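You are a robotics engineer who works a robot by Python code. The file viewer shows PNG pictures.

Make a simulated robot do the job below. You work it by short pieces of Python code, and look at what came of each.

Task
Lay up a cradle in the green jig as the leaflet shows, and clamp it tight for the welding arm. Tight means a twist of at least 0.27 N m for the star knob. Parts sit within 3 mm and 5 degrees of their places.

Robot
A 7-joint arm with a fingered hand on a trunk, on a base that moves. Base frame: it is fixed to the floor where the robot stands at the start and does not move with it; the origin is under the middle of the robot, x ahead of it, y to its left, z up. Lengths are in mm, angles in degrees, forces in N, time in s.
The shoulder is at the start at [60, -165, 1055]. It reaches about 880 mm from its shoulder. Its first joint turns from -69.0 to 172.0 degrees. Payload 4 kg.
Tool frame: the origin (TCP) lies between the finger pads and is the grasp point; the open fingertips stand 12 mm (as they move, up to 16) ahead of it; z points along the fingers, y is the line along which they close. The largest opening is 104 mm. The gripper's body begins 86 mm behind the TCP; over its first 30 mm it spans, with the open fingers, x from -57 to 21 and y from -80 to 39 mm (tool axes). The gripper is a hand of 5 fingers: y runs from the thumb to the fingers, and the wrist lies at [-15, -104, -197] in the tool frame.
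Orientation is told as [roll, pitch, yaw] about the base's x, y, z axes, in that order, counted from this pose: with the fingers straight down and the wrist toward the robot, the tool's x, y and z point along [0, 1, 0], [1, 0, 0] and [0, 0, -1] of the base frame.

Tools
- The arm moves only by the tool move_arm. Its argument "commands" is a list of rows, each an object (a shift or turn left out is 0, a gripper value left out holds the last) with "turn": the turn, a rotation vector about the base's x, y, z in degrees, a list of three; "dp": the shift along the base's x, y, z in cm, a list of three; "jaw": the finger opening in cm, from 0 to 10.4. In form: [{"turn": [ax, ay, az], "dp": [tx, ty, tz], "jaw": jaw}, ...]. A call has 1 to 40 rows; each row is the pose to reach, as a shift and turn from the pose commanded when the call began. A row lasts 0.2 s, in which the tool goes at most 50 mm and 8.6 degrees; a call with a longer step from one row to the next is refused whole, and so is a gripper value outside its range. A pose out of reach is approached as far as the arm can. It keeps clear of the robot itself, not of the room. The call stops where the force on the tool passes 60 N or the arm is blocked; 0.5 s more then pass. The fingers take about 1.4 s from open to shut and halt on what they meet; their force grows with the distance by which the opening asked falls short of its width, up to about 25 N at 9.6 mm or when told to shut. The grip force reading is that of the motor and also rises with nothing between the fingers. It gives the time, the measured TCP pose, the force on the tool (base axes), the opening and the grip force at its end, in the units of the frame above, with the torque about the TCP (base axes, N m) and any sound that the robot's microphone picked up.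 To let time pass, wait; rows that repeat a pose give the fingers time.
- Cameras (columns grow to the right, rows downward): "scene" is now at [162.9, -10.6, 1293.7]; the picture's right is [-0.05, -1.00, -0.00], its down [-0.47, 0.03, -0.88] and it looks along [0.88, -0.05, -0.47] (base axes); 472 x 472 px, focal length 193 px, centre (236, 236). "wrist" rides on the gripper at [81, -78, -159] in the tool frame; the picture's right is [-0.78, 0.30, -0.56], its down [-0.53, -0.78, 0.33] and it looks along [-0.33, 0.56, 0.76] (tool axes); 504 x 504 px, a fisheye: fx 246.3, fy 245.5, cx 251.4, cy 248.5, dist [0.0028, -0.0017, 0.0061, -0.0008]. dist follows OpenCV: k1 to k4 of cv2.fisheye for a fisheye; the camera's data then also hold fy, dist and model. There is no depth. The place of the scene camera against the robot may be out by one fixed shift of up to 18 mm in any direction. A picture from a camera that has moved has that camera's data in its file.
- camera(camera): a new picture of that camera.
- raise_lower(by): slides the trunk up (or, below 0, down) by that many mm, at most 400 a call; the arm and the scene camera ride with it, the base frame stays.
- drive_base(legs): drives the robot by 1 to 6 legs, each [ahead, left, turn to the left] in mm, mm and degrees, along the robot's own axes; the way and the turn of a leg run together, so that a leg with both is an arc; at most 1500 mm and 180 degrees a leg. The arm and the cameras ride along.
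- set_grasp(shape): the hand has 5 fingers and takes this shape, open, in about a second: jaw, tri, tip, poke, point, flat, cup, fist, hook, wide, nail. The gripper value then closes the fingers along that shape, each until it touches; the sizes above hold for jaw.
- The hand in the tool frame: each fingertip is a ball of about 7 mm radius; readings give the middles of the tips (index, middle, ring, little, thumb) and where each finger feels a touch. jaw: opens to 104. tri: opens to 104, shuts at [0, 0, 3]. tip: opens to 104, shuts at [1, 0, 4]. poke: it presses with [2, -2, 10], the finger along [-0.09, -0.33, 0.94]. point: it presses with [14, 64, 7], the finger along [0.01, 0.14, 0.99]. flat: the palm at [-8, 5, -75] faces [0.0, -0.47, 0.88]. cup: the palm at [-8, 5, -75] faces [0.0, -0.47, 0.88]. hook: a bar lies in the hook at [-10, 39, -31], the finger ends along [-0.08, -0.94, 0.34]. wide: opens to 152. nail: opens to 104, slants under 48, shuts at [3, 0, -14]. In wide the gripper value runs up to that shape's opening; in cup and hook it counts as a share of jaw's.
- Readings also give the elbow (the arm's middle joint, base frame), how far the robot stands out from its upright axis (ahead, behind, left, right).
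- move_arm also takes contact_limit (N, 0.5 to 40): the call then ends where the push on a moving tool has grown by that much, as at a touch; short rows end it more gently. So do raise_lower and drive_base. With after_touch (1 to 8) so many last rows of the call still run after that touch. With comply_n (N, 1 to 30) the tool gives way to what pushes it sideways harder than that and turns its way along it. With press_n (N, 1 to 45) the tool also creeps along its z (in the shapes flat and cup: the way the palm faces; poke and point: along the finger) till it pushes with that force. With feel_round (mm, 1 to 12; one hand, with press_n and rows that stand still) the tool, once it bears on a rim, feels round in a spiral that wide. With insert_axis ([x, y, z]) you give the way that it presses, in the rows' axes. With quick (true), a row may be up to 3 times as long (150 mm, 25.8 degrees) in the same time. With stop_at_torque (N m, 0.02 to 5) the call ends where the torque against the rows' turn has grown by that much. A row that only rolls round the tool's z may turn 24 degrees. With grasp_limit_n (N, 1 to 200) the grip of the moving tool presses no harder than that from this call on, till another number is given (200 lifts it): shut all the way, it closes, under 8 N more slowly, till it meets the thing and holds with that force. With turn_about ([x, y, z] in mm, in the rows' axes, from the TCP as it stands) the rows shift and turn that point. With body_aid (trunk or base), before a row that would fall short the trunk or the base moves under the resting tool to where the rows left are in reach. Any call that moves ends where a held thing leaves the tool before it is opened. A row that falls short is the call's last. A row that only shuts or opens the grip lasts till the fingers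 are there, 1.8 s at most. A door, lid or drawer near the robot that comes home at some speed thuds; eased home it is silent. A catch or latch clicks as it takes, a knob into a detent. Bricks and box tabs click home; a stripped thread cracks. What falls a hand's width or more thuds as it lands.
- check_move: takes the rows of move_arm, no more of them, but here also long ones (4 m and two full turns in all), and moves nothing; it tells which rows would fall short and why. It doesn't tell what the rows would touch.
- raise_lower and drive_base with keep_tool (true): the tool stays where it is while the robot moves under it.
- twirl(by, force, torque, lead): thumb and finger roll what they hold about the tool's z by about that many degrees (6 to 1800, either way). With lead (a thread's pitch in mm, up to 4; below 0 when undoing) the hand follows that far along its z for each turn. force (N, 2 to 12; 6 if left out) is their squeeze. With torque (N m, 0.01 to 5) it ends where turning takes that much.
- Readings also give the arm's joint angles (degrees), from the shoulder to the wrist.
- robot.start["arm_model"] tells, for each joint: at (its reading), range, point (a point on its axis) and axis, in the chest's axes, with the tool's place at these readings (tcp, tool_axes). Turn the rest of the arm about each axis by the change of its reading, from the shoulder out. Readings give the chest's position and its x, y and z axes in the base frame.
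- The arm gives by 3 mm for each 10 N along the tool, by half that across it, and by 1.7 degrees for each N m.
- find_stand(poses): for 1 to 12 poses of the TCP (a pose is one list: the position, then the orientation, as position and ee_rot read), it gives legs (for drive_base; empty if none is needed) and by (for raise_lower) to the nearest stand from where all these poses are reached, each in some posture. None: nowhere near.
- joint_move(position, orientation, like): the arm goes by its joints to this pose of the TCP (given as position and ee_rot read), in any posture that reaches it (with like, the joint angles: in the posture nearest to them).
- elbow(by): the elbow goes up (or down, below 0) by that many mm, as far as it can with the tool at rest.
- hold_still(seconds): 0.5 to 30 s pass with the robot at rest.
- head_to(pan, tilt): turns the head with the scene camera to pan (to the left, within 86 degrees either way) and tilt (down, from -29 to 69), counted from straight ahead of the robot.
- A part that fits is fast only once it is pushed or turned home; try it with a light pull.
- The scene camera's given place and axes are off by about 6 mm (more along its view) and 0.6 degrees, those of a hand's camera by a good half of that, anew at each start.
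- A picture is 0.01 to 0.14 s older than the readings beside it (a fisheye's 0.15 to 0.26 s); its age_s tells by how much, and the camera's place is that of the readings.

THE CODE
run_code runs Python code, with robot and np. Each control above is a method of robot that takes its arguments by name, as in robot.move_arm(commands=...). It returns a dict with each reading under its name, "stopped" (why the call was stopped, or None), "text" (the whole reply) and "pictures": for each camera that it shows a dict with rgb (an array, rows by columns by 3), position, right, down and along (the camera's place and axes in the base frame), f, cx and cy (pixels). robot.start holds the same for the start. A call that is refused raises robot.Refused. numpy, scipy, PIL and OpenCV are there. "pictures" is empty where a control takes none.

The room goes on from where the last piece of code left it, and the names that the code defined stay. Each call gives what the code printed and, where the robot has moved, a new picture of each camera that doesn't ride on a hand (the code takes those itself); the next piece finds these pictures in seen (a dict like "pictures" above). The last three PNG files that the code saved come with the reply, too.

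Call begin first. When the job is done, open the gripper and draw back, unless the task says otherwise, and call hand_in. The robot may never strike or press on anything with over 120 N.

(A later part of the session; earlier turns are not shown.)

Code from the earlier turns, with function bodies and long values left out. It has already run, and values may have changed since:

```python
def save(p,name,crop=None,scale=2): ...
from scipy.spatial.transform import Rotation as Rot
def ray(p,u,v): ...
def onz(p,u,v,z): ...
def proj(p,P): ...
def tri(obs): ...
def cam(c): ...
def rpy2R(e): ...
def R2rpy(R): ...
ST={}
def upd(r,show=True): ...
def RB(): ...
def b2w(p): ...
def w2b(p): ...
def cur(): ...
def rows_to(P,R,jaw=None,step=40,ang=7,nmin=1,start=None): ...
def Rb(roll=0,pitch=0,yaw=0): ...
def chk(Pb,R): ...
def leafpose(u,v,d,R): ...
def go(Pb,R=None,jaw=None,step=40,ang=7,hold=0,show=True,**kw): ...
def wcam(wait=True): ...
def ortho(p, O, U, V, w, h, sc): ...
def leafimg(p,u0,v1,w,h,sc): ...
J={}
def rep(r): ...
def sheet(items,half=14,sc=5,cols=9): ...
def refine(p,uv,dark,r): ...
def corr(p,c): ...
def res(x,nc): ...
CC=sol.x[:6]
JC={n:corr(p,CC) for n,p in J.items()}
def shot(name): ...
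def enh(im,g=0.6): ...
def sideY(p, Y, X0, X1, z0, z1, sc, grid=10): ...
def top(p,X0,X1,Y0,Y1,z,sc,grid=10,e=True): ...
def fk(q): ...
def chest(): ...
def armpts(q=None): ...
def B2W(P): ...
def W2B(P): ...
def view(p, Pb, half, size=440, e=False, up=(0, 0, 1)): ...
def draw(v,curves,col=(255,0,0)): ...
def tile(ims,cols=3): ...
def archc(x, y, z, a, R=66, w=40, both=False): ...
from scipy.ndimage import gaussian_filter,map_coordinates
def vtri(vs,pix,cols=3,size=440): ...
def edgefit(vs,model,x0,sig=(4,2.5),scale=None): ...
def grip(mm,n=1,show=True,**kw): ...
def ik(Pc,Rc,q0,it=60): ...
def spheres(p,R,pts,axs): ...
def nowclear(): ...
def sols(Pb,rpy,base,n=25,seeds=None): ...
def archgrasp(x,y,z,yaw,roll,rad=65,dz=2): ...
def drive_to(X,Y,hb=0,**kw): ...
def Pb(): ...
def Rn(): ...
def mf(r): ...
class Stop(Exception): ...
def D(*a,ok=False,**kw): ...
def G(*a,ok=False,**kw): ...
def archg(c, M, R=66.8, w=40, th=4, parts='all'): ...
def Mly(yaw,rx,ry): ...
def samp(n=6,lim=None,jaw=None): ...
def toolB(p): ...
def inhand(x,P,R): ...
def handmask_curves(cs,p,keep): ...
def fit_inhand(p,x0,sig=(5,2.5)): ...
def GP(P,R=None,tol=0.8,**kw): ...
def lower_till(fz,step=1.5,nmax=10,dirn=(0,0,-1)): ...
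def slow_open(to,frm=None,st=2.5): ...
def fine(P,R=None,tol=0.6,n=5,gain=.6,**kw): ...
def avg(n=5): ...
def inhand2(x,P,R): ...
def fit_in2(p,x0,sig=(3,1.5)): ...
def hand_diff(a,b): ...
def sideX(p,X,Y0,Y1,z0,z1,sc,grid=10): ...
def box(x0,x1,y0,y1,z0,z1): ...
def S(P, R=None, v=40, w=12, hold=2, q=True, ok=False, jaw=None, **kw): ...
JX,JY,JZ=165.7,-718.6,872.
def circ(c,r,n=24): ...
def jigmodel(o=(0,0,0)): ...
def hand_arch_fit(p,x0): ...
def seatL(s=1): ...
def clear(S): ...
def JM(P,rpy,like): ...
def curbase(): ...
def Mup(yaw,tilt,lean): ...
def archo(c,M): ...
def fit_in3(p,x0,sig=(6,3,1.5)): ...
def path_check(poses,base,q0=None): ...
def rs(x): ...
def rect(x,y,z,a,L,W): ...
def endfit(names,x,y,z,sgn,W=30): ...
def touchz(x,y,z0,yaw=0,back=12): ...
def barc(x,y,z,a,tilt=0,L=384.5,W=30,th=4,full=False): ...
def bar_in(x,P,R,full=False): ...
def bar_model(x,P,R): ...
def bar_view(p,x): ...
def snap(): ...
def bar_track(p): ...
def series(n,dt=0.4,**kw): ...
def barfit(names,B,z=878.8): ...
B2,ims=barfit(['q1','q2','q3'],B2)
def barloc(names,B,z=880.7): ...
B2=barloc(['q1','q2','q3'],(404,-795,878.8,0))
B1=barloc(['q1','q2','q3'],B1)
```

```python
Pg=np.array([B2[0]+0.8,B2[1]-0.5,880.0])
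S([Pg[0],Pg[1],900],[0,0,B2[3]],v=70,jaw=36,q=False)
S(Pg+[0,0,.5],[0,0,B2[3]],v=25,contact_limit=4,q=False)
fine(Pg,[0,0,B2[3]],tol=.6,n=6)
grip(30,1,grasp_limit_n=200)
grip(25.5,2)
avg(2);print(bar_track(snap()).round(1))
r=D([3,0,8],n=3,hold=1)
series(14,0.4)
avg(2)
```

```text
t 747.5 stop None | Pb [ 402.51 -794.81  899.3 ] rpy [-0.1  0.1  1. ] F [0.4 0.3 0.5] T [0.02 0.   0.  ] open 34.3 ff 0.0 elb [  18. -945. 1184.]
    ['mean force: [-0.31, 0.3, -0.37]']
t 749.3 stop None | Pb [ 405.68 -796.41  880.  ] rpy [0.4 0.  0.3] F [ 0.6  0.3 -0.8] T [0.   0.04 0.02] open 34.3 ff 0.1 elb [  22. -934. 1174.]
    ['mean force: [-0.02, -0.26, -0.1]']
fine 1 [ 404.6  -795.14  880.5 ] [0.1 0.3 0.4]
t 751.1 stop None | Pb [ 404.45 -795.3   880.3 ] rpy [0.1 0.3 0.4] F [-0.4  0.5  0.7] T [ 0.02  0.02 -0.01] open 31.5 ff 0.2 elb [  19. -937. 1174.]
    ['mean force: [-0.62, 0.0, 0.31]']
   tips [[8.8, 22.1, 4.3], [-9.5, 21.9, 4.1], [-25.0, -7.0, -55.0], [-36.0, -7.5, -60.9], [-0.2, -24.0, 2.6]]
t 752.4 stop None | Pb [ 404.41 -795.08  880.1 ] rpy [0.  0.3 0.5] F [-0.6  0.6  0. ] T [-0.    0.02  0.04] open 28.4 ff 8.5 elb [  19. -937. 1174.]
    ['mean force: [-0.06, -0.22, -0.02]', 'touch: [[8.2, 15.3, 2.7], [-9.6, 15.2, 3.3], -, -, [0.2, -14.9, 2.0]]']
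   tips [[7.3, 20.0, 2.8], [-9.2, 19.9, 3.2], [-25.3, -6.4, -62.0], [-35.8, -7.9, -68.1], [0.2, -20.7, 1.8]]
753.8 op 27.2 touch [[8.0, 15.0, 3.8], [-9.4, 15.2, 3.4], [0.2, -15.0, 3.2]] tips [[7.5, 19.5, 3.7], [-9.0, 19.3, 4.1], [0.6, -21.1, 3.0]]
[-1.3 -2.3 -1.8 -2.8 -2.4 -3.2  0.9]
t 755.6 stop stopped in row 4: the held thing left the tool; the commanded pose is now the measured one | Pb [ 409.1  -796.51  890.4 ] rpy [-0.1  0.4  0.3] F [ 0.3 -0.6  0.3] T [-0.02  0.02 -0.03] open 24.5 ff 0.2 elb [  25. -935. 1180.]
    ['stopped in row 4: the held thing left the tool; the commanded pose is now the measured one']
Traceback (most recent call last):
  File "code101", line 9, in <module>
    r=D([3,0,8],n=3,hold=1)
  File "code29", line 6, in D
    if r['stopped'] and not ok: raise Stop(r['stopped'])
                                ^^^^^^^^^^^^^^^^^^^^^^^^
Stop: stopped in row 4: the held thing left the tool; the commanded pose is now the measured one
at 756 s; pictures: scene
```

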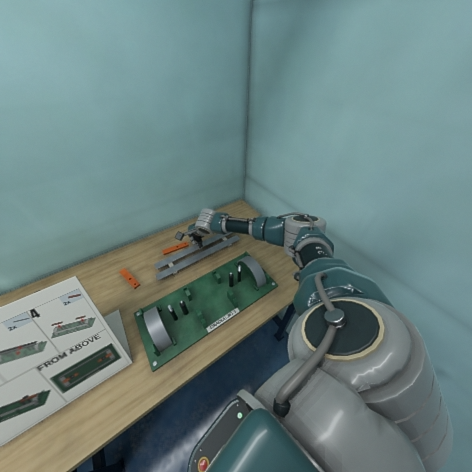

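```python
grip(36,1,show=False)
S([407,-796,915],[0,0,0],v=50,q=False);shot('q1')
S([400,-940,950],[0,0,0],v=120,q=False);shot('q2')
B2=barloc(['q1','q2'],B2)
Pg=np.array([B2[0]+0.3,B2[1]-0.5,880.2])
S([Pg[0],Pg[1],900],[0,0,B2[3]],v=120,jaw=36,q=False)
S(Pg+[0,0,.5],[0,0,B2[3]],v=25,contact_limit=4,q=False)
fine(Pg,[0,0,B2[3]],tol=.5,n=6)
grip(31,1,show=False)
grip(20.5,2)
series(3,.4);avg(2)
```

```text
t 758.1 stop None | Pb [ 406.28 -796.49  913.9 ] rpy [ 0.1 -0.3  0.4] F [-0.2 -0.   0. ] T [ 0.02 -0.05  0.02] open 33.8 ff 0.1 elb [  18. -947. 1190.]
    ['mean force: [-0.08, -0.52, 0.55]']
t 761.2 stop None | Pb [ 401.42 -942.03  950.2 ] rpy [-0.1  0.  -0.1] F [-0.3 -0.9  1.1] T [ 0.01 -0.    0.01] open 33.8 ff 0.0 elb [ -15. -987. 1224.]
    ['mean force: [-0.04, 0.06, 0.1]']
res [ 1.1  0.8  0.8  0.5 -0.3  0.2 -0.1 -0.1 -0.4 -0.4 -0.7 -0.7 -1. ] [-795.5] [ 406.33 -795.5   878.8    -0.06]
t 764.5 stop None | Pb [ 405.75 -794.13  900.3 ] rpy [ 0.1  0.1 -0.3] F [ 0.  -0.2  0.5] T [-0.02 -0.02  0.  ] open 33.8 ff 0.1 elb [  23. -945. 1184.]
    ['mean force: [0.32, 0.22, 0.2]']
t 766.5 stop None | Pb [ 407.32 -796.18  881.1 ] rpy [ 0.1  0.1 -0.3] F [ 0.9  0.2 -0.1] T [-0.01 -0.01  0.02] open 33.8 ff 0.0 elb [  21. -936. 1177.]
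    ['mean force: [-0.2, -0.02, -0.69]']
fine 5 [ 407.39 -795.26  880.6 ] [ 0.1  0.1 -0.1]
t 773.9 stop None | Pb [ 407.3  -795.55  880.2 ] rpy [-0.2 -0.3 -0.1] F [-0.2  0.6 -0.1] T [ 0.01 -0.01 -0.01] open 25.2 ff 16.2 elb [  20. -935. 1173.]
    ['mean force: [0.6, 0.25, -0.01]', 'touch: [[9.1, 15.5, 3.2], [-9.0, 16.2, 4.1], -, -, [0.6, -13.5, 3.6]]']
   tips [[8.8, 19.1, 2.4], [-9.0, 21.0, 4.2], [-24.7, -7.0, -62.3], [-36.2, -6.3, -67.3], [-0.4, -18.9, 2.7]]
774.6 25.7 14.3 0.3 [-1.1 -1.8 -1.5 -2.5 -2.  -2.8 -0.2]
775.1 25.7 13.8 0.0 [-1.3 -2.1 -1.7 -2.6 -2.3 -2.9 -0.1]
775.6 25.7 14.0 0.3 [-1.3 -2.1 -1.7 -2.6 -2.2 -2.9 -0.1]
776.2 op 25.7 touch [[7.8, 15.9, 4.4], [-8.8, 15.9, 3.7], [0.3, -13.8, 2.7]] tips [[7.7, 20.0, 4.1], [-9.0, 21.0, 4.2], [-0.4, -18.9, 2.7]]
at 776 s; pictures: scene
```

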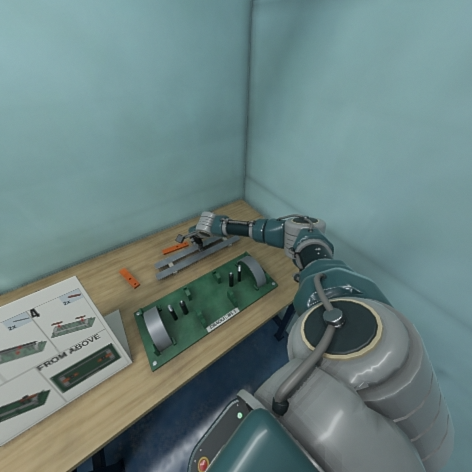

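```python
Ts=[];Rs=[]
for n,p in J.items():
    if 'tcp' not in p: continue
    P,R=p['tcp'];Ts.append(R.T@(np.array(p['position'])-P));C=np.array([p['right'],p['down'],p['along']]).T;Rs.append(R.T@C)
Ts=np.array(Ts);print(Ts.mean(0),Ts.std(0));Rm=Rot.from_matrix(np.array(Rs));Rmean=Rm.mean();print((Rm*Rmean.inv()).as_rotvec(degrees=True).std(0))
CT=Ts.mean(0);CR=Rmean.as_matrix()
def fixcam(p):
    # raw picture -> camera placed by the fixed mount on the measured TCP pose
    q=dict(p);P,R=p['tcp'];q['position']=P+R@CT;q['right'],q['down'],q['along']=(R@CR).T;return corr(q,CC)
def snapf():
    p=dict(cam('wrist'));p['tcp']=cur();return fixcam(p)
for n in['p0','p1','p2','p3']: print(n,bar_track(fixcam(J[n])).round(1))
print('now',bar_track(snapf()).round(1))
def series(n,dt=0.4,**kw):
    for i in range(n):
        r=upd(robot.move_arm(commands=[{'dp':[0,0,0]}]*max(1,round(dt/.2)),**(kw if i==0 else {})),False)
        if r['stopped']: raise Stop(r['stopped'])
        print(r['time_s'],r['opening'],r['finger_force'],mf(r)[2].round(1),bar_track(snapf()).round(1))
r=D([0,0,8],n=4,hold=1)
series(14,0.4)
avg(2)
```

```text
[  81.61  -78.86 -159.09] [1.04 0.79 0.94]
[0.07 0.08 0.08]
p0 [-1.  -1.7 -1.1 -1.9 -1.3 -2.1  1.1]
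p1 [-1.3 -2.1 -1.  -1.8 -0.6 -1.4  1.9]
p2 [-2.1 -2.6 -2.3 -2.6 -2.7 -2.5 -2. ]
p3 [-2.7 -3.2 -4.1 -4.6 -5.7 -6.2  0.1]
now [ 0.2 -0.6 -0.3 -1.2 -0.8 -1.5  1.9]
t 777.5 stop None | Pb [ 407.02 -795.77  887.1 ] rpy [-0.2 -0.2 -0.1] F [ 0.5  0.2 -3.6] T [-0.06 -0.01  0.  ] open 25.7 ff 13.2 elb [  17. -940. 1180.]
    ['touch: [[7.8, 15.7, 3.7], [-9.1, 15.3, 4.1], -, -, [0.1, -14.1, 3.5]]']
778.0 25.7 13.1 -2.2 [-0.4 -1.2 -1.6 -2.  -3.  -2.9 -1.4]
778.5 25.7 13.8 -3.1 [-0.3 -0.9 -1.1 -1.7 -2.  -2.3 -0.2]
779.0 25.7 13.7 -3.1 [-0.4 -1.2 -1.6 -1.9 -2.9 -2.8 -1.3]
779.5 25.7 13.4 -3.0 [-0.4 -1.2 -1.6 -1.9 -2.8 -2.8 -1.3]
780.0 25.7 13.3 -3.1 [-0.3 -1.1 -1.3 -1.8 -2.3 -2.5 -0.6]
780.5 25.7 13.7 -3.0 [-0.4 -1.1 -1.5 -2.  -2.7 -2.8 -1.1]
781.0 25.7 13.6 -2.9 [-0.4 -1.1 -1.6 -2.  -2.8 -2.8 -1.2]
781.5 25.7 13.8 -3.2 [-0.4 -1.1 -1.4 -1.9 -2.5 -2.7 -0.8]
782.1 25.7 14.0 -3.0 [-0.4 -1.1 -1.4 -1.9 -2.6 -2.7 -0.9]
782.6 25.5 13.1 -3.4 [-1.4 -2.1 -4.2 -4.7 -7.4 -7.7 -0.3]
783.3 25.6 12.6 -3.3 [-1.5 -2.2 -4.4 -5.  -7.8 -8.  -0.4]
783.8 25.7 14.5 -3.4 [-1.1 -1.8 -3.4 -3.9 -6.  -6.2 -0.3]
784.3 25.5 13.7 -2.8 [-1.3 -2.  -3.9 -4.4 -7.  -6.8 -1.6]
784.8 25.6 14.1 -2.5 [-1.2 -1.9 -3.4 -3.9 -6.1 -6.1 -0.8]
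785.4 op 25.6 touch [[8.1, 15.6, 4.2], [-8.8, 16.2, 4.0], [-0.2, -13.6, 3.6]] tips [[7.6, 21.3, 5.1], [-9.0, 21.0, 4.2], [-0.1, -19.1, 2.3]]
at 785 s; pictures: scene
```

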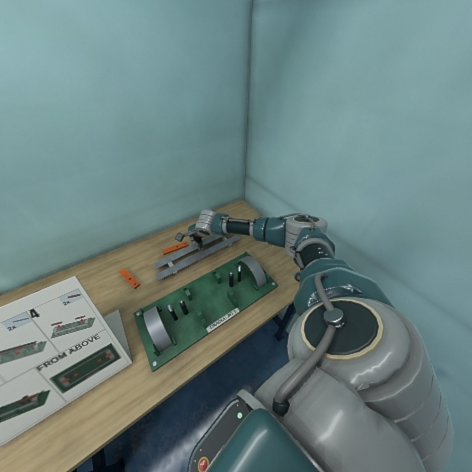

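```python
CZ=874.
def slotP(side,n,t,y=JY,th=60):
    N=np.array([side*np.sin(np.radians(th)),0,np.cos(np.radians(th))]);Tu=np.array([-side*np.cos(np.radians(th)),0,np.sin(np.radians(th))])
    return np.array([JX,y,CZ])+n*N+t*Tu
def tcp_for(Pc,rpy,off=(0,0.8,2.2)): return Pc-rpy2R(rpy)@np.array(off)
S([385,-775,915],[0,5,0],v=60,w=20,hold=0,q=False)
S([300,-718.5,940],[0,35,0],v=70,w=22,hold=0,q=False)
S(tcp_for(slotP(1,77,23,-718.5),[0,56,0]),[0,56,0],v=60,w=20,hold=2)
p=snapf();JC['r1']=p;print(bar_track(p).round(1))
P_,R_=toolB(p)
v=view(p,[215,-620,910],130,900,up=(1,0,0))
save(draw(dict(v,rgb=draw(v,jigmodel((0,0,1.5))+[c+[0,0,2] for c in seatL()],(255,255,0))),bar_model([0,.8,2.2,0,0,0],P_,R_)),'a.png',scale=1.2)
save(view(cam('scene'),[215,-760,910],220,900)['rgb'],'b.png',scale=1)
```

```text
t 787.1 stop None | Pb [ 385.11 -774.75  917.4 ] rpy [0.  5.2 0.1] F [-0.2 -0.2 -2.9] T [ 0.02  0.02 -0.04] open 25.6 ff 13.3 elb [  22. -943. 1192.]
    ['touch: [[8.1, 16.2, 3.6], [-8.9, 16.1, 3.8], -, -, [0.5, -14.4, 3.4]]']
t 789.9 stop None | Pb [ 299.07 -718.95  939.1 ] rpy [ 0.3 35.   0.2] F [-0.3  0.2 -3. ] T [ 0.03 -0.02  0.01] open 25.5 ff 13.3 elb [  59. -908. 1198.]
    ['touch: [[8.6, 15.8, 4.5], [-8.9, 16.1, 3.9], -, -, [-0.8, -13.1, 2.6]]']
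t 792.6 stop None | Pb [ 221.89 -719.3   934.5 ] rpy [-0.7 55.9 -0.6] F [ 1.  -0.3 -3.3] T [-0.   -0.01  0.01] open 26.2 ff 15.2 elb [  56. -902. 1182.]
    ['mean force: [0.41, -0.09, -3.11]', 'touch: [[8.7, 15.9, 3.9], [-9.3, 16.4, 3.8], -, -, [0.3, -14.4, 3.0]]']
    q [56.0, 45.6, -66.7, 75.4, 78.7, -97.4, 36.5] {'leaf': 158, 'back': 226, 'right': 240, 'table': 122, 'jig': 92}
[ 10.9 -13.4   8.   -2.4  -3.8  -3.6   4.7]
at 793 s; pictures: scene, a.png, b.png
```

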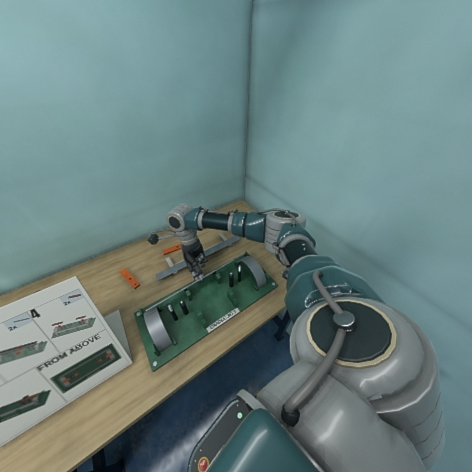

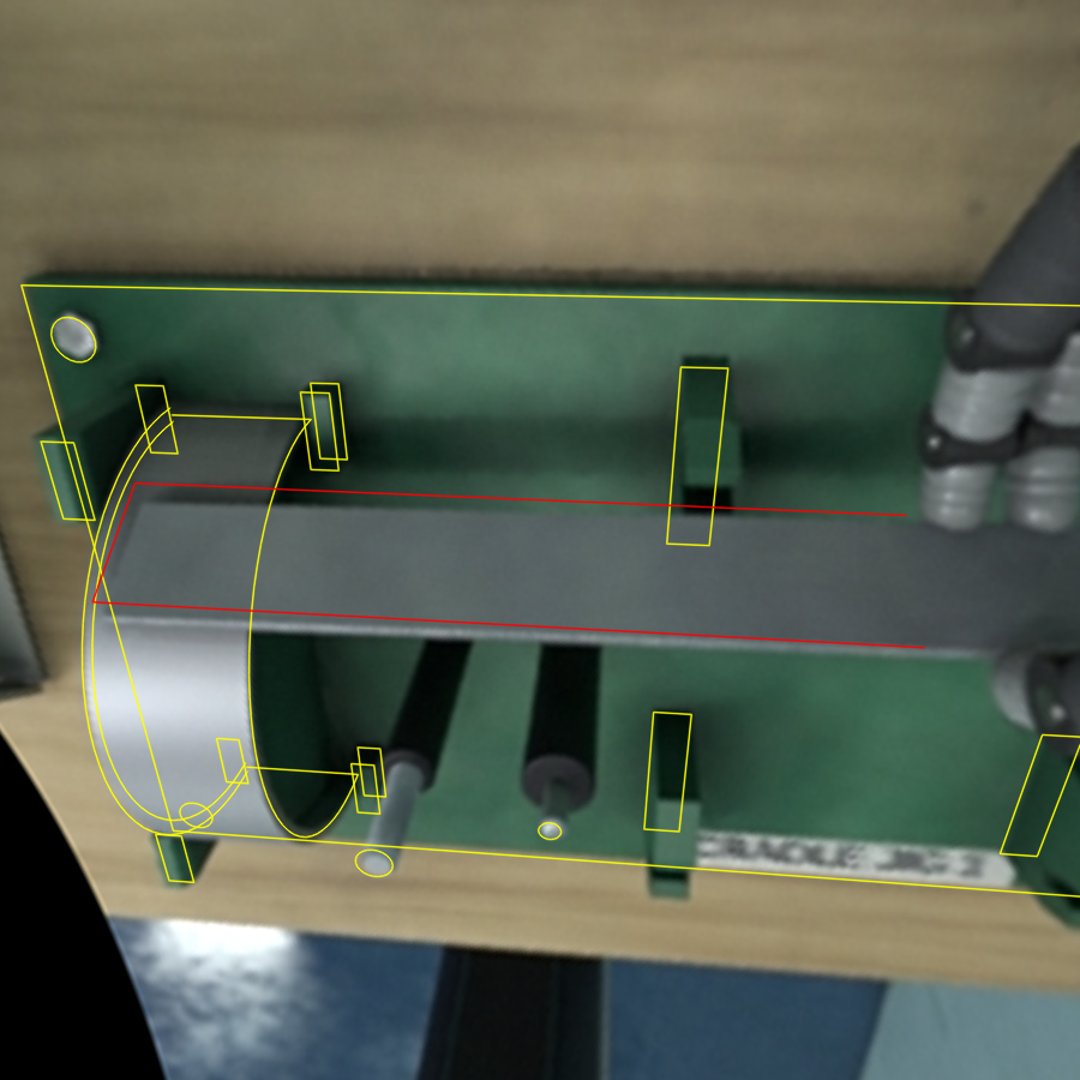

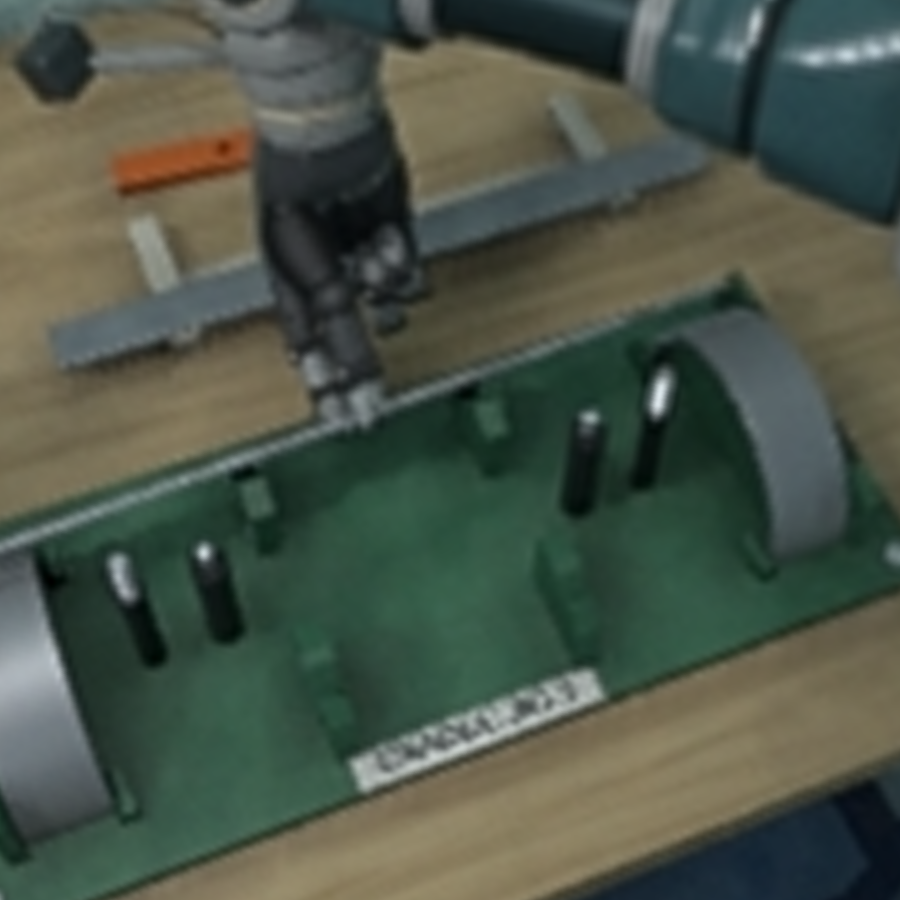

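```python
Nf=np.array([.866,0,.5]);Tf=np.array([-.5,0,.866]);W0=np.array([0,0,-3.05])
def nt(side=1):
    d=Pb()+Rn()@np.array([0,.8,2.2])-[JX,JY,CZ];return np.array([d@(Nf*[side,1,1]),d@(Tf*[side,1,1])])
def stepto(dirv,step,nmax,flim,side=1,hold=2):
    for i in range(nmax):
        r=D(np.array(dirv)*step,n=1,hold=hold,show=False);f=mf(r)-W0
        print('  n,t',nt(side).round(1),'Y',Pb()[1].round(1),'Fn %.1f Ft %.1f'%(f@(Nf*[side,1,1]),f@(Tf*[side,1,1])),'op',r['opening'],r['finger_force'])
        if -f@np.array(dirv)/np.linalg.norm(dirv)>flim: return True
    return False
D(-Nf*4-Tf*3,n=2,hold=1,show=False)
print(stepto(-Nf,1.6,6,1.2))
p=snapf();P_,R_=toolB(p)
v=view(p,[215,-620,910],130,900,up=(1,0,0))
save(draw(v,bar_model([0,.8,2.2,0,0,0],P_,R_)),'a.png',scale=1)
```

```text
n,t [70.9 21.4] Y -718.6 Fn 0.3 Ft -0.3 op 26.2 15.4
  n,t [68.9 19.8] Y -718.3 Fn 0.0 Ft 0.1 op 26.3 15.2
  n,t [69.1 19.8] Y -718.3 Fn 0.5 Ft -0.0 op 26.3 15.6
  n,t [69. 19.] Y -718.8 Fn 2.7 Ft 0.1 op 26.3 15.7
True
at 796 s; pictures: scene, a.png
```

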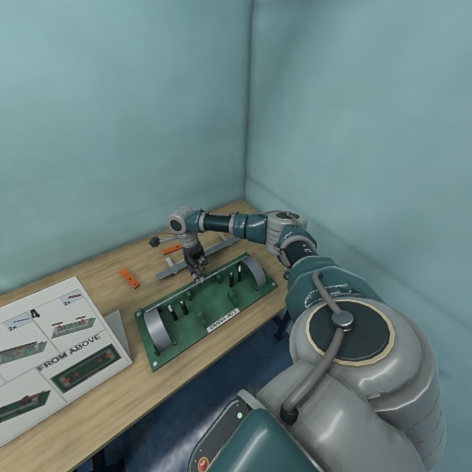

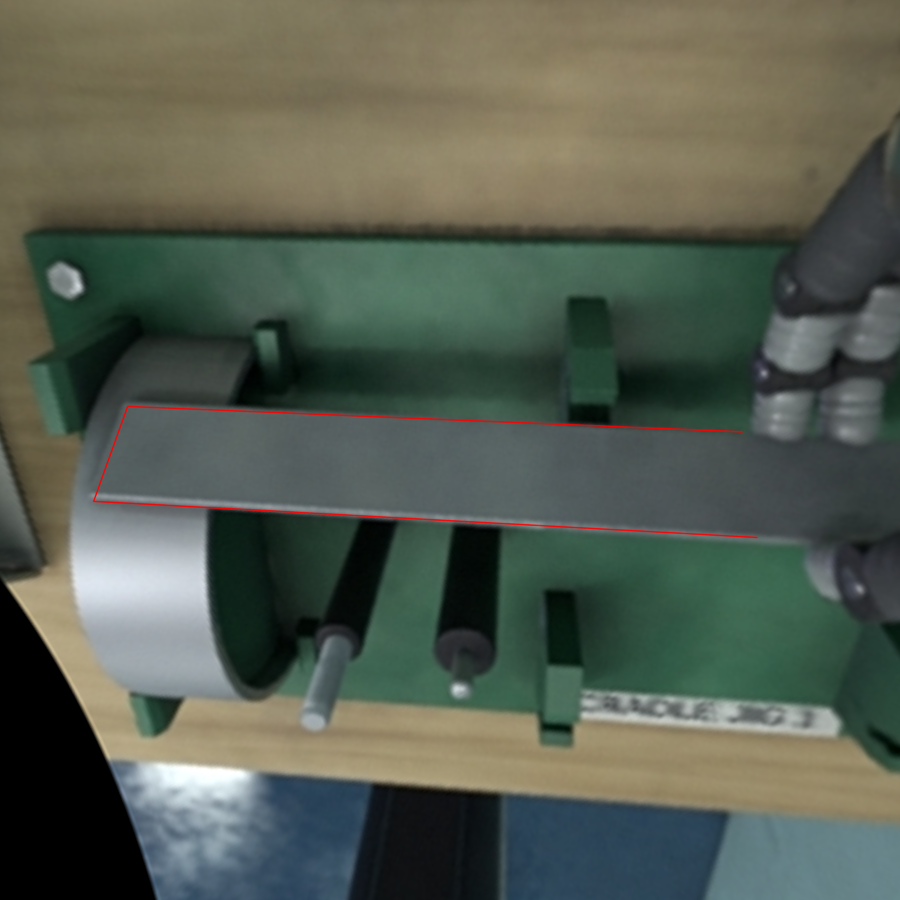

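```python
D(Nf*0.8-Tf*4,turn=(0,2,0),n=2,hold=1,show=False)
print(stepto(-Tf,2.5,9,4.0,hold=2))
print(ST.get('touch'))
p=snapf();JC['r2']=p;P_,R_=toolB(p)
v=view(p,[215,-620,910],130,900,up=(1,0,0))
def seatbar(side): return barc(*slotP(side,68.8,0),0,tilt=side*60)
save(draw(v,seatbar(1)),'a.png',scale=1)
```

```text
n,t [69.8 13.7] Y -717.9 Fn 4.9 Ft 1.6 op 26.6 16.2
  n,t [69.1 10.8] Y -718.7 Fn 4.2 Ft 2.1 op 26.6 15.5
  n,t [67.6  8.5] Y -717.7 Fn 4.4 Ft 1.8 op 26.6 15.6
  n,t [69.5  6.7] Y -718.6 Fn 4.6 Ft 1.0 op 26.5 16.1
  n,t [68.7  4.3] Y -717.5 Fn 4.8 Ft 2.0 op 26.5 15.6
  n,t [68.4  2.4] Y -717.9 Fn 4.4 Ft 4.8 op 26.3 15.6
True
[[9.0, 14.3, 4.6], [-7.7, 13.7, 2.6], None, None, [-0.6, -15.4, 2.6]]
at 802 s; pictures: scene, a.png
```

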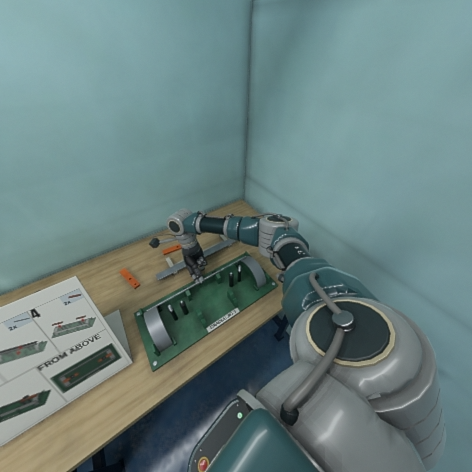

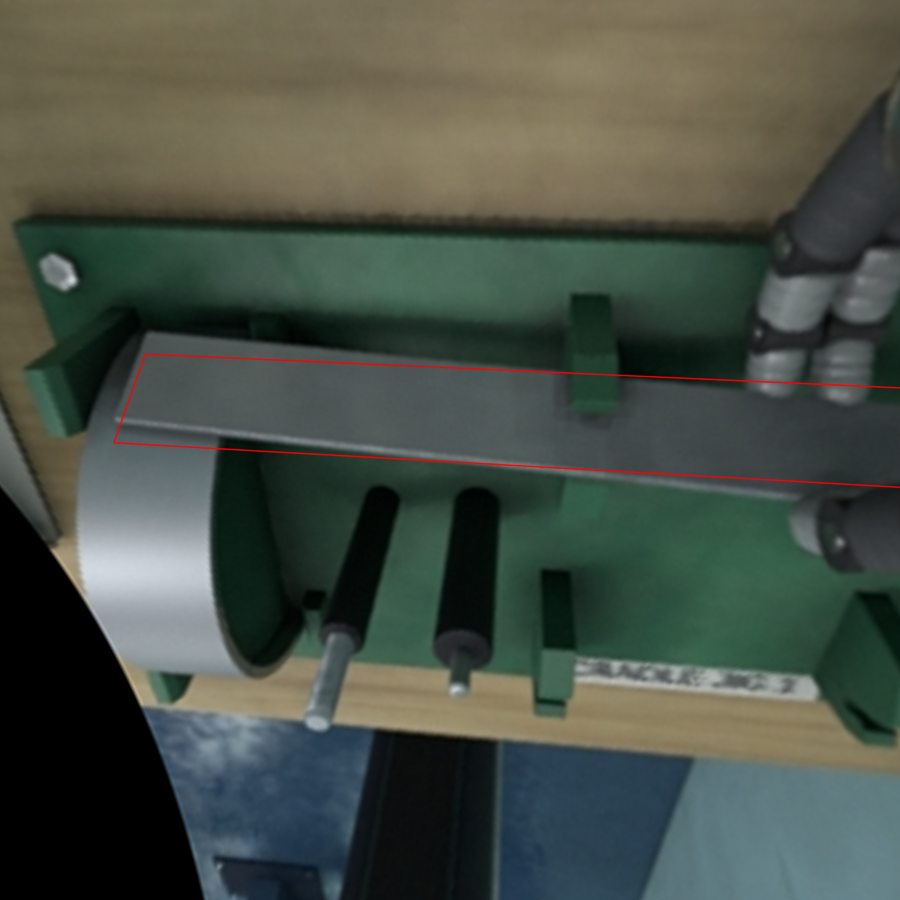

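```python
r=D(Nf*1.8,n=1,hold=2,show=False);print(nt(),mf(r)-W0)
print(stepto(-Tf,1.2,3,5.0,hold=2))
p=snapf();v=view(p,[215,-620,910],130,600,up=(1,0,0));im1=draw(v,seatbar(1))
sc=cam('scene');v=view(sc,[215,-760,910],220,600);im2=v['rgb']
save(np.hstack([im1,im2]),'a.png',scale=1.1)
```

```text
[69.55  1.71] [-0.35  0.12  4.14]
  n,t [69.6  1.3] Y -717.0 Fn 1.8 Ft 5.6 op 25.1 11.6
True
at 804 s; pictures: scene, a.png
```

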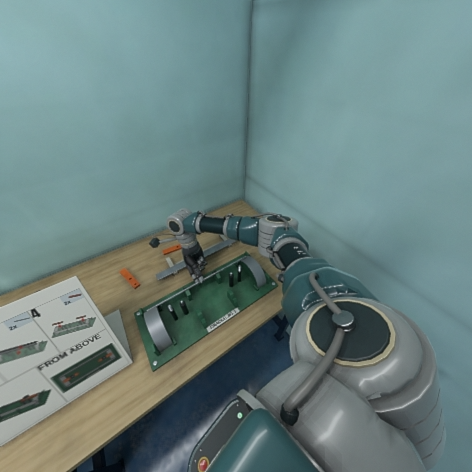

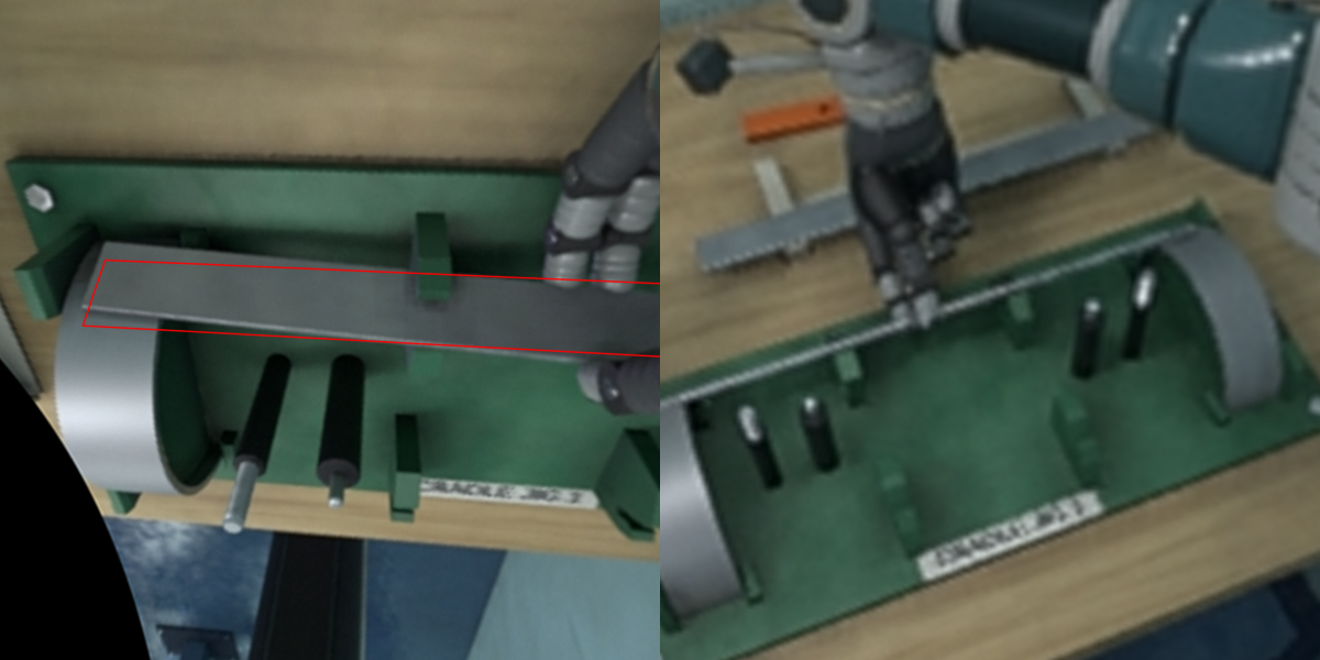

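```python
r=D([-0.5,-1,2],n=1,hold=2,show=False);print(nt(),mf(r)-W0)
r=upd(robot.move_arm(commands=[{'jaw':j} for j in(2.8,3.2,3.6,3.6)]),False);rep(r)
p=snapf();v=view(p,[215,-620,910],130,600,up=(1,0,0));im1=draw(v,seatbar(1))
D(np.array([.8,0,.6])*25,n=6,hold=0,contact_limit=4)
S([290,-719,1000],[0,30,0],v=80,w=25);shot('r3')
v=view(JC['r3'],[215,-620,910],130,600,up=(1,0,0));im2=draw(v,seatbar(1))
S([290,-900,1000],[0,20,0],v=100,w=25);shot('r4')
v=view(JC['r4'],[215,-830,910],130,600,up=(1,0,0));im3=draw(v,seatbar(1))
save(tile([im1,im2,im3,v['rgb']],2),'a.png',scale=1)
```

```text
[70.28  3.01] [-0.06 -0.06  1.01]
t 805.8 stop None | Pb [ 226.27 -717.3   913.6 ] rpy [-0.5 57.8 -0.5] F [-0.1 -0.1  0.1] T [-0.05 -0.   -0.03] open 35.2 ff 0.0 elb [  63. -888. 1176.]
    ['mean force: [0.46, -0.21, -1.35]']
t 807.4 stop None | Pb [ 247.22 -718.89  926.6 ] rpy [-0.5 57.8 -0.5] F [-0.8 -1.2 -0.6] T [-0.02  0.02 -0.05] open 36.8 ff 0.1 elb [  73. -874. 1185.]
t 809.7 stop None | Pb [ 287.08 -719.16 1000.6 ] rpy [ 0.1 30.1  0.1] F [-0.1  0.   0.4] T [-0.01  0.06 -0.01] open 36.8 ff 0.1 elb [  45. -935. 1220.]
    ['mean force: [0.45, -0.21, -0.06]']
    q [61.2, 53.0, -64.1, 90.3, 68.4, -87.1, 42.9] {'leaf': 163, 'back': 252, 'right': 207, 'table': 208, 'jig': 176}
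t 813.8 stop None | Pb [ 293.3  -900.29  999.4 ] rpy [-0.1 20.   0.1] F [-0.7  0.4  1. ] T [ 0.01  0.05 -0.01] open 36.8 ff 0.0 elb [  -42. -1013.  1260.]
    ['mean force: [0.07, -0.3, -0.28]']
    q [53.4, 74.0, -60.2, 88.4, 73.4, -68.5, 23.8] {'leaf': 336, 'back': 277, 'right': 129, 'table': 210, 'jig': 165}
at 814 s; pictures: scene, a.png
```

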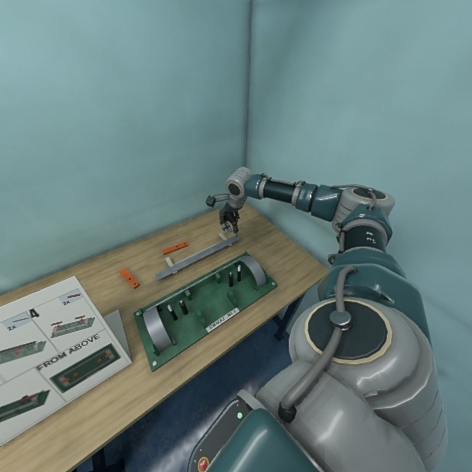

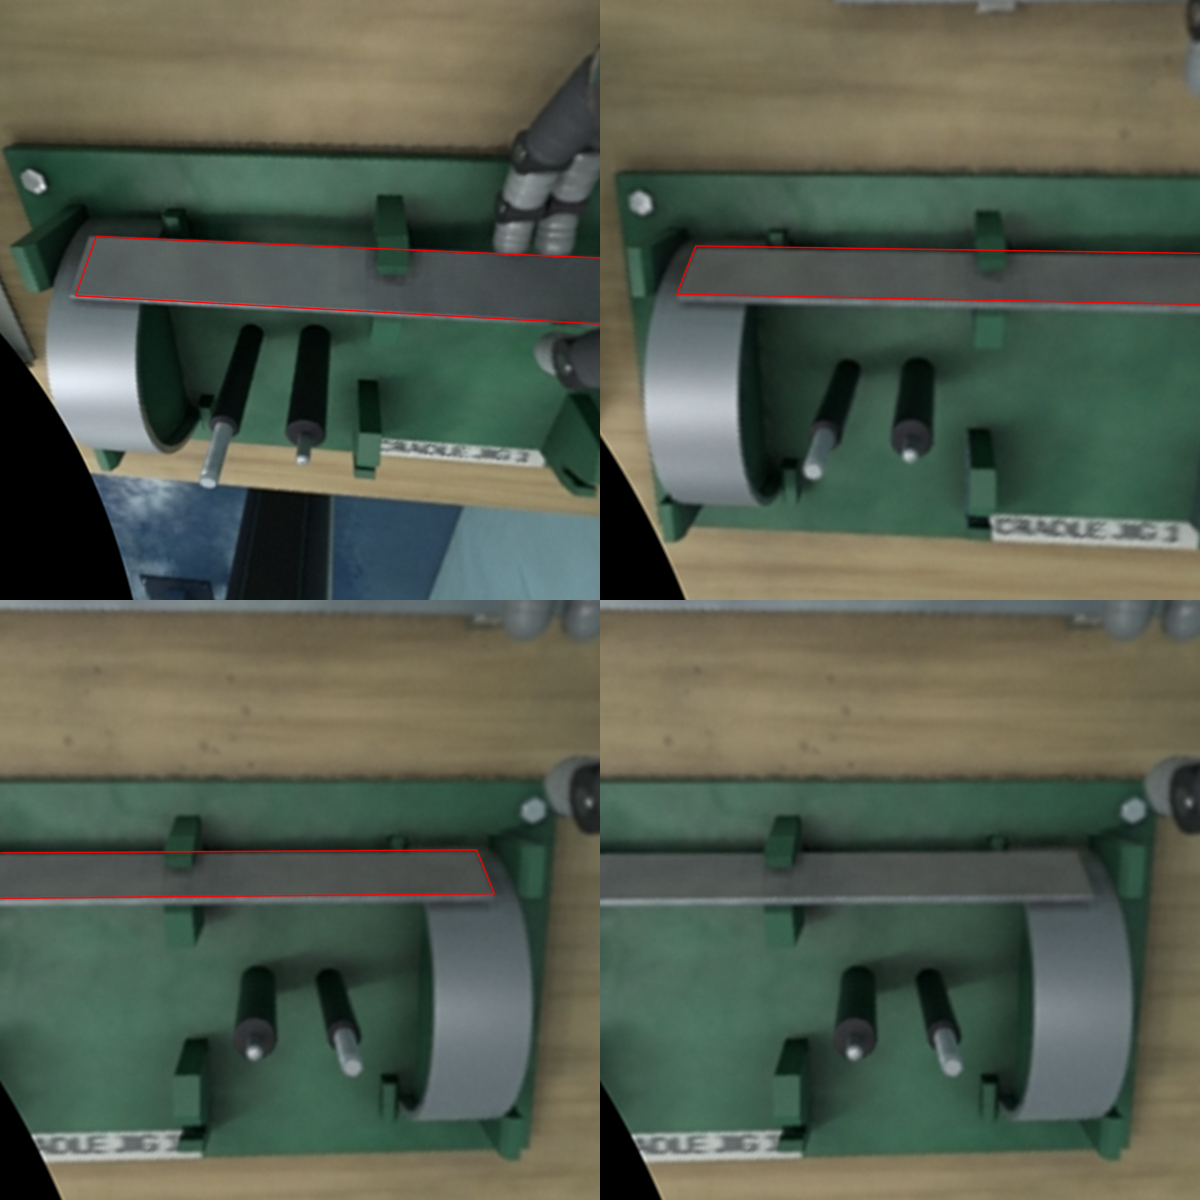

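```python
poses=[([354,-783,920],(0,0,0)),([354,-783,880],(0,0,0)),([330,-740,990],(0,-10,0)),([200,-719,1010],(0,-25,0)),([110,-719,990],(0,-45,0)),([110,-719,935],(0,-56,0)),([104,-719,910],(0,-58,0))]
for base in[(-350,-560,0,1260),(-380,-500,0,1220),(-350,-450,0,1200),(-350,-480,-15,1220)]:
    print(base);path_check(poses,base,q0=[55,55,-60,80,50,-50,38])
```

```text
(-350, -560, 0, 1260)
[354, -783, 920] (0, 0, 0) True [ 61.  39. -64.  70.  48. -56.  32.] [ -46. -922. 1134.] {'leaf': 219, 'back': 253, 'right': 220, 'table': 123, 'jig': 103}
[354, -783, 880] (0, 0, 0) True [ 58.  37. -65.  66.  47. -51.  32.] [ -47. -913. 1119.] {'leaf': 220, 'back': 253, 'right': 229, 'table': 83, 'jig': 76}
[330, -740, 990] (0, -10, 0) True [ 61.  44. -63.  90.  37. -60.  48.] [ -63. -947. 1145.] {'leaf': 182, 'back': 295, 'right': 195, 'table': 185, 'jig': 139}
[200, -719, 1010] (0, -25, 0) True [ 46.  60. -63. 126.   9. -66.  73.] [ -148. -1006.  1138.] {'leaf': 238, 'back': 448, 'right': 136, 'table': 188, 'jig': 121}
[110, -719, 990] (0, -45, 0) True [ 22.  66. -68. 137. -42. -69.  97.] [ -224. -1024.  1120.] {'leaf': 292, 'back': 561, 'right': 118, 'table': 138, 'jig': 120}
[110, -719, 935] (0, -56, 0) True [ 14.  59. -71. 123. -68. -70. 111.] [ -237. -1004.  1078.] {'leaf': 264, 'back': 569, 'right': 138, 'table': 60, 'jig': 81}
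[104, -719, 910] (0, -58, 0) True [ 12.  57. -72. 118. -75. -71. 116.] [-241. -996. 1065.] {'leaf': 260, 'back': 576, 'right': 146, 'table': 31, 'jig': 79}
(-380, -500, 0, 1220)
[354, -783, 920] (0, 0, 0) True [ 67.  39. -63.  59.  58. -55.  18.] [ -64. -863. 1121.] {'leaf': 219, 'back': 253, 'right': 279, 'table': 123, 'jig': 103}
[354, -783, 880] (0, 0, 0) True [ 64.  38. -63.  55.  57. -51.  18.] [ -65. -855. 1106.] {'leaf': 220, 'back': 253, 'right': 287, 'table': 83, 'jig': 76}
[330, -740, 990] (0, -10, 0) True [ 67.  47. -63.  82.  47. -57.  36.] [ -92. -898. 1133.] {'leaf': 182, 'back': 295, 'right': 244, 'table': 185, 'jig': 139}
[200, -719, 1010] (0, -25, 0) True [ 52.  67. -60. 121.  21. -57.  67.] [-197. -968. 1138.] {'leaf': 238, 'back': 448, 'right': 174, 'table': 188, 'jig': 121}
[110, -719, 990] (0, -45, 0) True [ 26.  78. -61. 137. -33. -59. 102.] [-273. -990. 1146.] {'leaf': 292, 'back': 561, 'right': 152, 'table': 137, 'jig': 120}
[110, -719, 935] (0, -56, 0) True [ 17.  70. -65. 125. -62. -63. 117.] [-274. -975. 1095.] {'leaf': 264, 'back': 569, 'right': 167, 'table': 60, 'jig': 81}
[104, -719, 910] (0, -58, 0) True [ 14.  67. -66. 120. -69. -65. 122.] [-276. -968. 1079.] {'leaf': 260, 'back': 576, 'right': 174, 'table': 31, 'jig': 79}
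(-350, -450, 0, 1200)
[354, -783, 920] (0, 0, 0) True [ 66.  48. -62.  65.  62. -56.  16.] [ -67. -852. 1113.] {'leaf': 218, 'back': 253, 'right': 290, 'table': 123, 'jig': 103}
[354, -783, 880] (0, 0, 0) True [ 63.  47. -63.  63.  62. -52.  15.] [ -67. -846. 1097.] {'leaf': 220, 'back': 253, 'right': 296, 'table': 83, 'jig': 76}
[330, -740, 990] (0, -10, 0) True [ 66.  56. -61.  87.  53. -56.  33.] [ -99. -883. 1127.] {'leaf': 182, 'back': 295, 'right': 259, 'table': 185, 'jig': 139}
[200, -719, 1010] (0, -25, 0) True [ 51.  79. -58. 125.  27. -49.  66.] [-222. -942. 1159.] {'leaf': 238, 'back': 448, 'right': 200, 'table': 188, 'jig': 121}
[110, -719, 990] (0, -45, 0) True [ 31.  93. -69. 139. -39. -54. 117.] [-285. -952. 1206.] {'leaf': 292, 'back': 561, 'right': 190, 'table': 137, 'jig': 120}
[110, -719, 935] (0, -56, 0) True [ 24.  83. -77. 128. -65. -66. 129.] [-261. -946. 1147.] {'leaf': 264, 'back': 569, 'right': 196, 'table': 60, 'jig': 81}
[104, -719, 910] (0, -58, 0) True [ 22.  79. -79. 124. -71. -69. 132.] [-256. -942. 1127.] {'leaf': 260, 'back': 576, 'right': 200, 'table': 31, 'jig': 79}
(-350, -480, -15, 1220)
[354, -783, 920] (0, 0, 0) True [ 70.  22. -64.  52.  57. -55.  13.] [ -69. -838. 1117.] {'leaf': 218, 'back': 253, 'right': 304, 'table': 123, 'jig': 103}
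[354, -783, 880] (0, 0, 0) True [ 67.  20. -65.  48.  57. -51.  11.] [ -69. -828. 1101.] {'leaf': 220, 'back': 253, 'right': 314, 'table': 83, 'jig': 76}
[330, -740, 990] (0, -10, 0) True [ 69.  31. -65.  77.  47. -57.  31.] [-100. -878. 1122.] {'leaf': 182, 'back': 295, 'right': 264, 'table': 185, 'jig': 139}
[200, -719, 1010] (0, -25, 0) True [ 55.  51. -62. 118.  23. -57.  56.] [-214. -946. 1100.] {'leaf': 238, 'back': 448, 'right': 196, 'table': 188, 'jig': 121}
[110, -719, 990] (0, -45, 0) True [ 26.  63. -56. 134. -26. -48.  85.] [-330. -959. 1076.] {'leaf': 292, 'back': 561, 'right': 183, 'table': 137, 'jig': 120}
[110, -719, 935] (0, -56, 0) True [ 11.  56. -53. 122. -64. -43. 107.] [-357. -929. 1025.] {'leaf': 264, 'back': 569, 'right': 213, 'table': 60, 'jig': 81}
[104, -719, 910] (0, -58, 0) True [  8.  54. -53. 118. -75. -43. 115.] [-365. -920. 1013.] {'leaf': 260, 'back': 576, 'right': 222, 'table': 31, 'jig': 79}
at 814 s; pictures: none, as the robot has not moved
```

```python
S([340,-783,990],[0,0,0],v=120,w=25,q=False)
drive_to(-370,-500,0,keep_tool=True)
rep(upd(robot.raise_lower(by=1230-ST['chest position'][2],keep_tool=True),False))
def camtcp():
    p=cam('wrist');C=np.array([p['right'],p['down'],p['along']]).T;u_,_,vt=np.linalg.svd(C);R=(u_@vt)@CR.T
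    return np.array(p['position'])-R@CT,R
A=[];Bc=[]
for i in range(8):
    D([0,0,-3],hold=3,show=False);A.append(Pb());Bc.append(w2b(camtcp()[0]))
for Z in(np.array(A),np.array(Bc)):
    Z=Z+np.arange(8)[:,None]*[0,0,3];print(Z.mean(0),Z.std(0))
```

```text
t 816.8 stop None | Pb [ 340.96 -782.69  990.3 ] rpy [0.1 0.1 0.1] F [-0.1  0.   0. ] T [-0.01 -0.03  0.01] open 36.8 ff 0.1 elb [ -20. -989. 1230.]
    ['mean force: [0.3, 0.21, -0.18]']
t 821.2 stop None | Pb [ 339.21 -783.3   990.1 ] rpy [ 0.1 -0.1 -0.6] F [-0.4 -0.4  0.8] T [-0.02 -0.03 -0.02] open 36.8 ff 0.1 elb [ -78. -886. 1202.]
base in bench [-363.86 -503.      0.  ] -0.8000000000000007 chest z 1318.7 {'leaf': 216, 'back': 267, 'right': 257, 'table': 194, 'jig': 156}
t 823.2 stop None | Pb [ 340.65 -782.7   991.1 ] rpy [ 0.1 -0.  -0.5] F [ 0.4 -0.1  0.8] T [0.04 0.03 0.01] open 36.8 ff 0.0 elb [ -70. -896. 1150.]
[ 339.79 -782.88  987.32] [0.79 0.63 0.78]
[ 339.5  -783.2   986.96] [0.99 0.92 0.62]
at 830 s; pictures: scene
```

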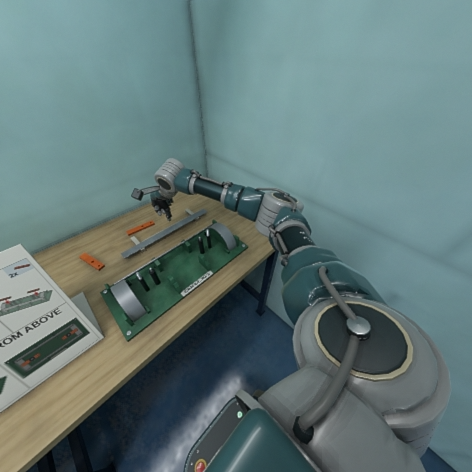

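```python
def meas():
    Pc,Rc=camtcp();return (Pb()+w2b(Pc))/2
def approach(P,R,n=4,step=3,dirv=None,**kw):
    # ends at P; the command's offset is averaged over n steps along dirv (default: back along the tool)
    Rt=rpy2R(R) if len(np.shape(R))==1 else R
    dirv=-Rt[:,2] if dirv is None else np.array(dirv,float)
    S(np.array(P)+dirv*step*n,Rt,v=35,q=False,**kw)
    cmd=np.zeros(3);E=[];rot=[]
    for i in range(n):
        E.append(meas()-cmd);rot.append(Rot.from_matrix(Rt@Rn().T).as_rotvec(degrees=True))
        if i<n-1:
            D(-dirv*step,hold=3,show=False,**kw);cmd=cmd-dirv*step
    now=np.mean(E,0)+cmd
    D(np.array(P)-now,np.mean(rot,0),n=2,hold=3,show=False,**kw)
    print('approach: now',meas(),R2rpy(Rn()),'target',np.round(P,2))
S([250,-719,1010],[0,-18,0],v=90,w=25,hold=0)
S([110,-719,1000],[0,-42,0],v=90,w=25,hold=0)
S([95,-719,945],[0,-56,0],v=60,w=25)
p=shot('s1');v=view(p,[120,-620,905],130,900,up=(0,0,1))
save(draw(dict(v,rgb=draw(v,jigmodel((0,0,1.5))+[c+[0,0,2] for c in seatL()],(255,255,0))),seatbar(1)),'a.png',scale=1.2)
```

```text
t 832.8 stop None | Pb [ 249.54 -719.18 1010.2 ] rpy [  0.1 -17.9  -0.1] F [ 0.1 -0.   0.5] T [-0.01 -0.03 -0.04] open 36.8 ff 0.1 elb [-145. -950. 1133.]
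    q [55.7, 59.1, -58.5, 111.7, 31.7, -60.9, 55.6] {'leaf': 202, 'back': 389, 'right': 195, 'table': 199, 'jig': 128}
t 835.7 stop None | Pb [ 110.87 -719.56 1000.6 ] rpy [ -0.1 -42.2  -0.2] F [ 0.6 -0.3 -0.2] T [-0.02 -0.02  0.  ] open 36.8 ff 0.0 elb [-267. -991. 1156.]
    q [22.5, 78.2, -56.8, 139.9, -27.8, -59.9, 97.5] {'leaf': 295, 'back': 558, 'right': 148, 'table': 155, 'jig': 133}
t 837.8 stop None | Pb [  94.84 -717.58  946.4 ] rpy [ -0.1 -55.8   0.3] F [-0.5  0.4 -0.6] T [-0.02  0.01  0.  ] open 36.8 ff 0.1 elb [-272. -981. 1112.]
    ['mean force: [0.11, -0.2, 0.19]']
    q [12.9, 71.5, -65.7, 128.7, -65.1, -65.8, 116.7] {'leaf': 277, 'back': 584, 'right': 161, 'table': 74, 'jig': 100}
at 838 s; pictures: scene, a.png
```

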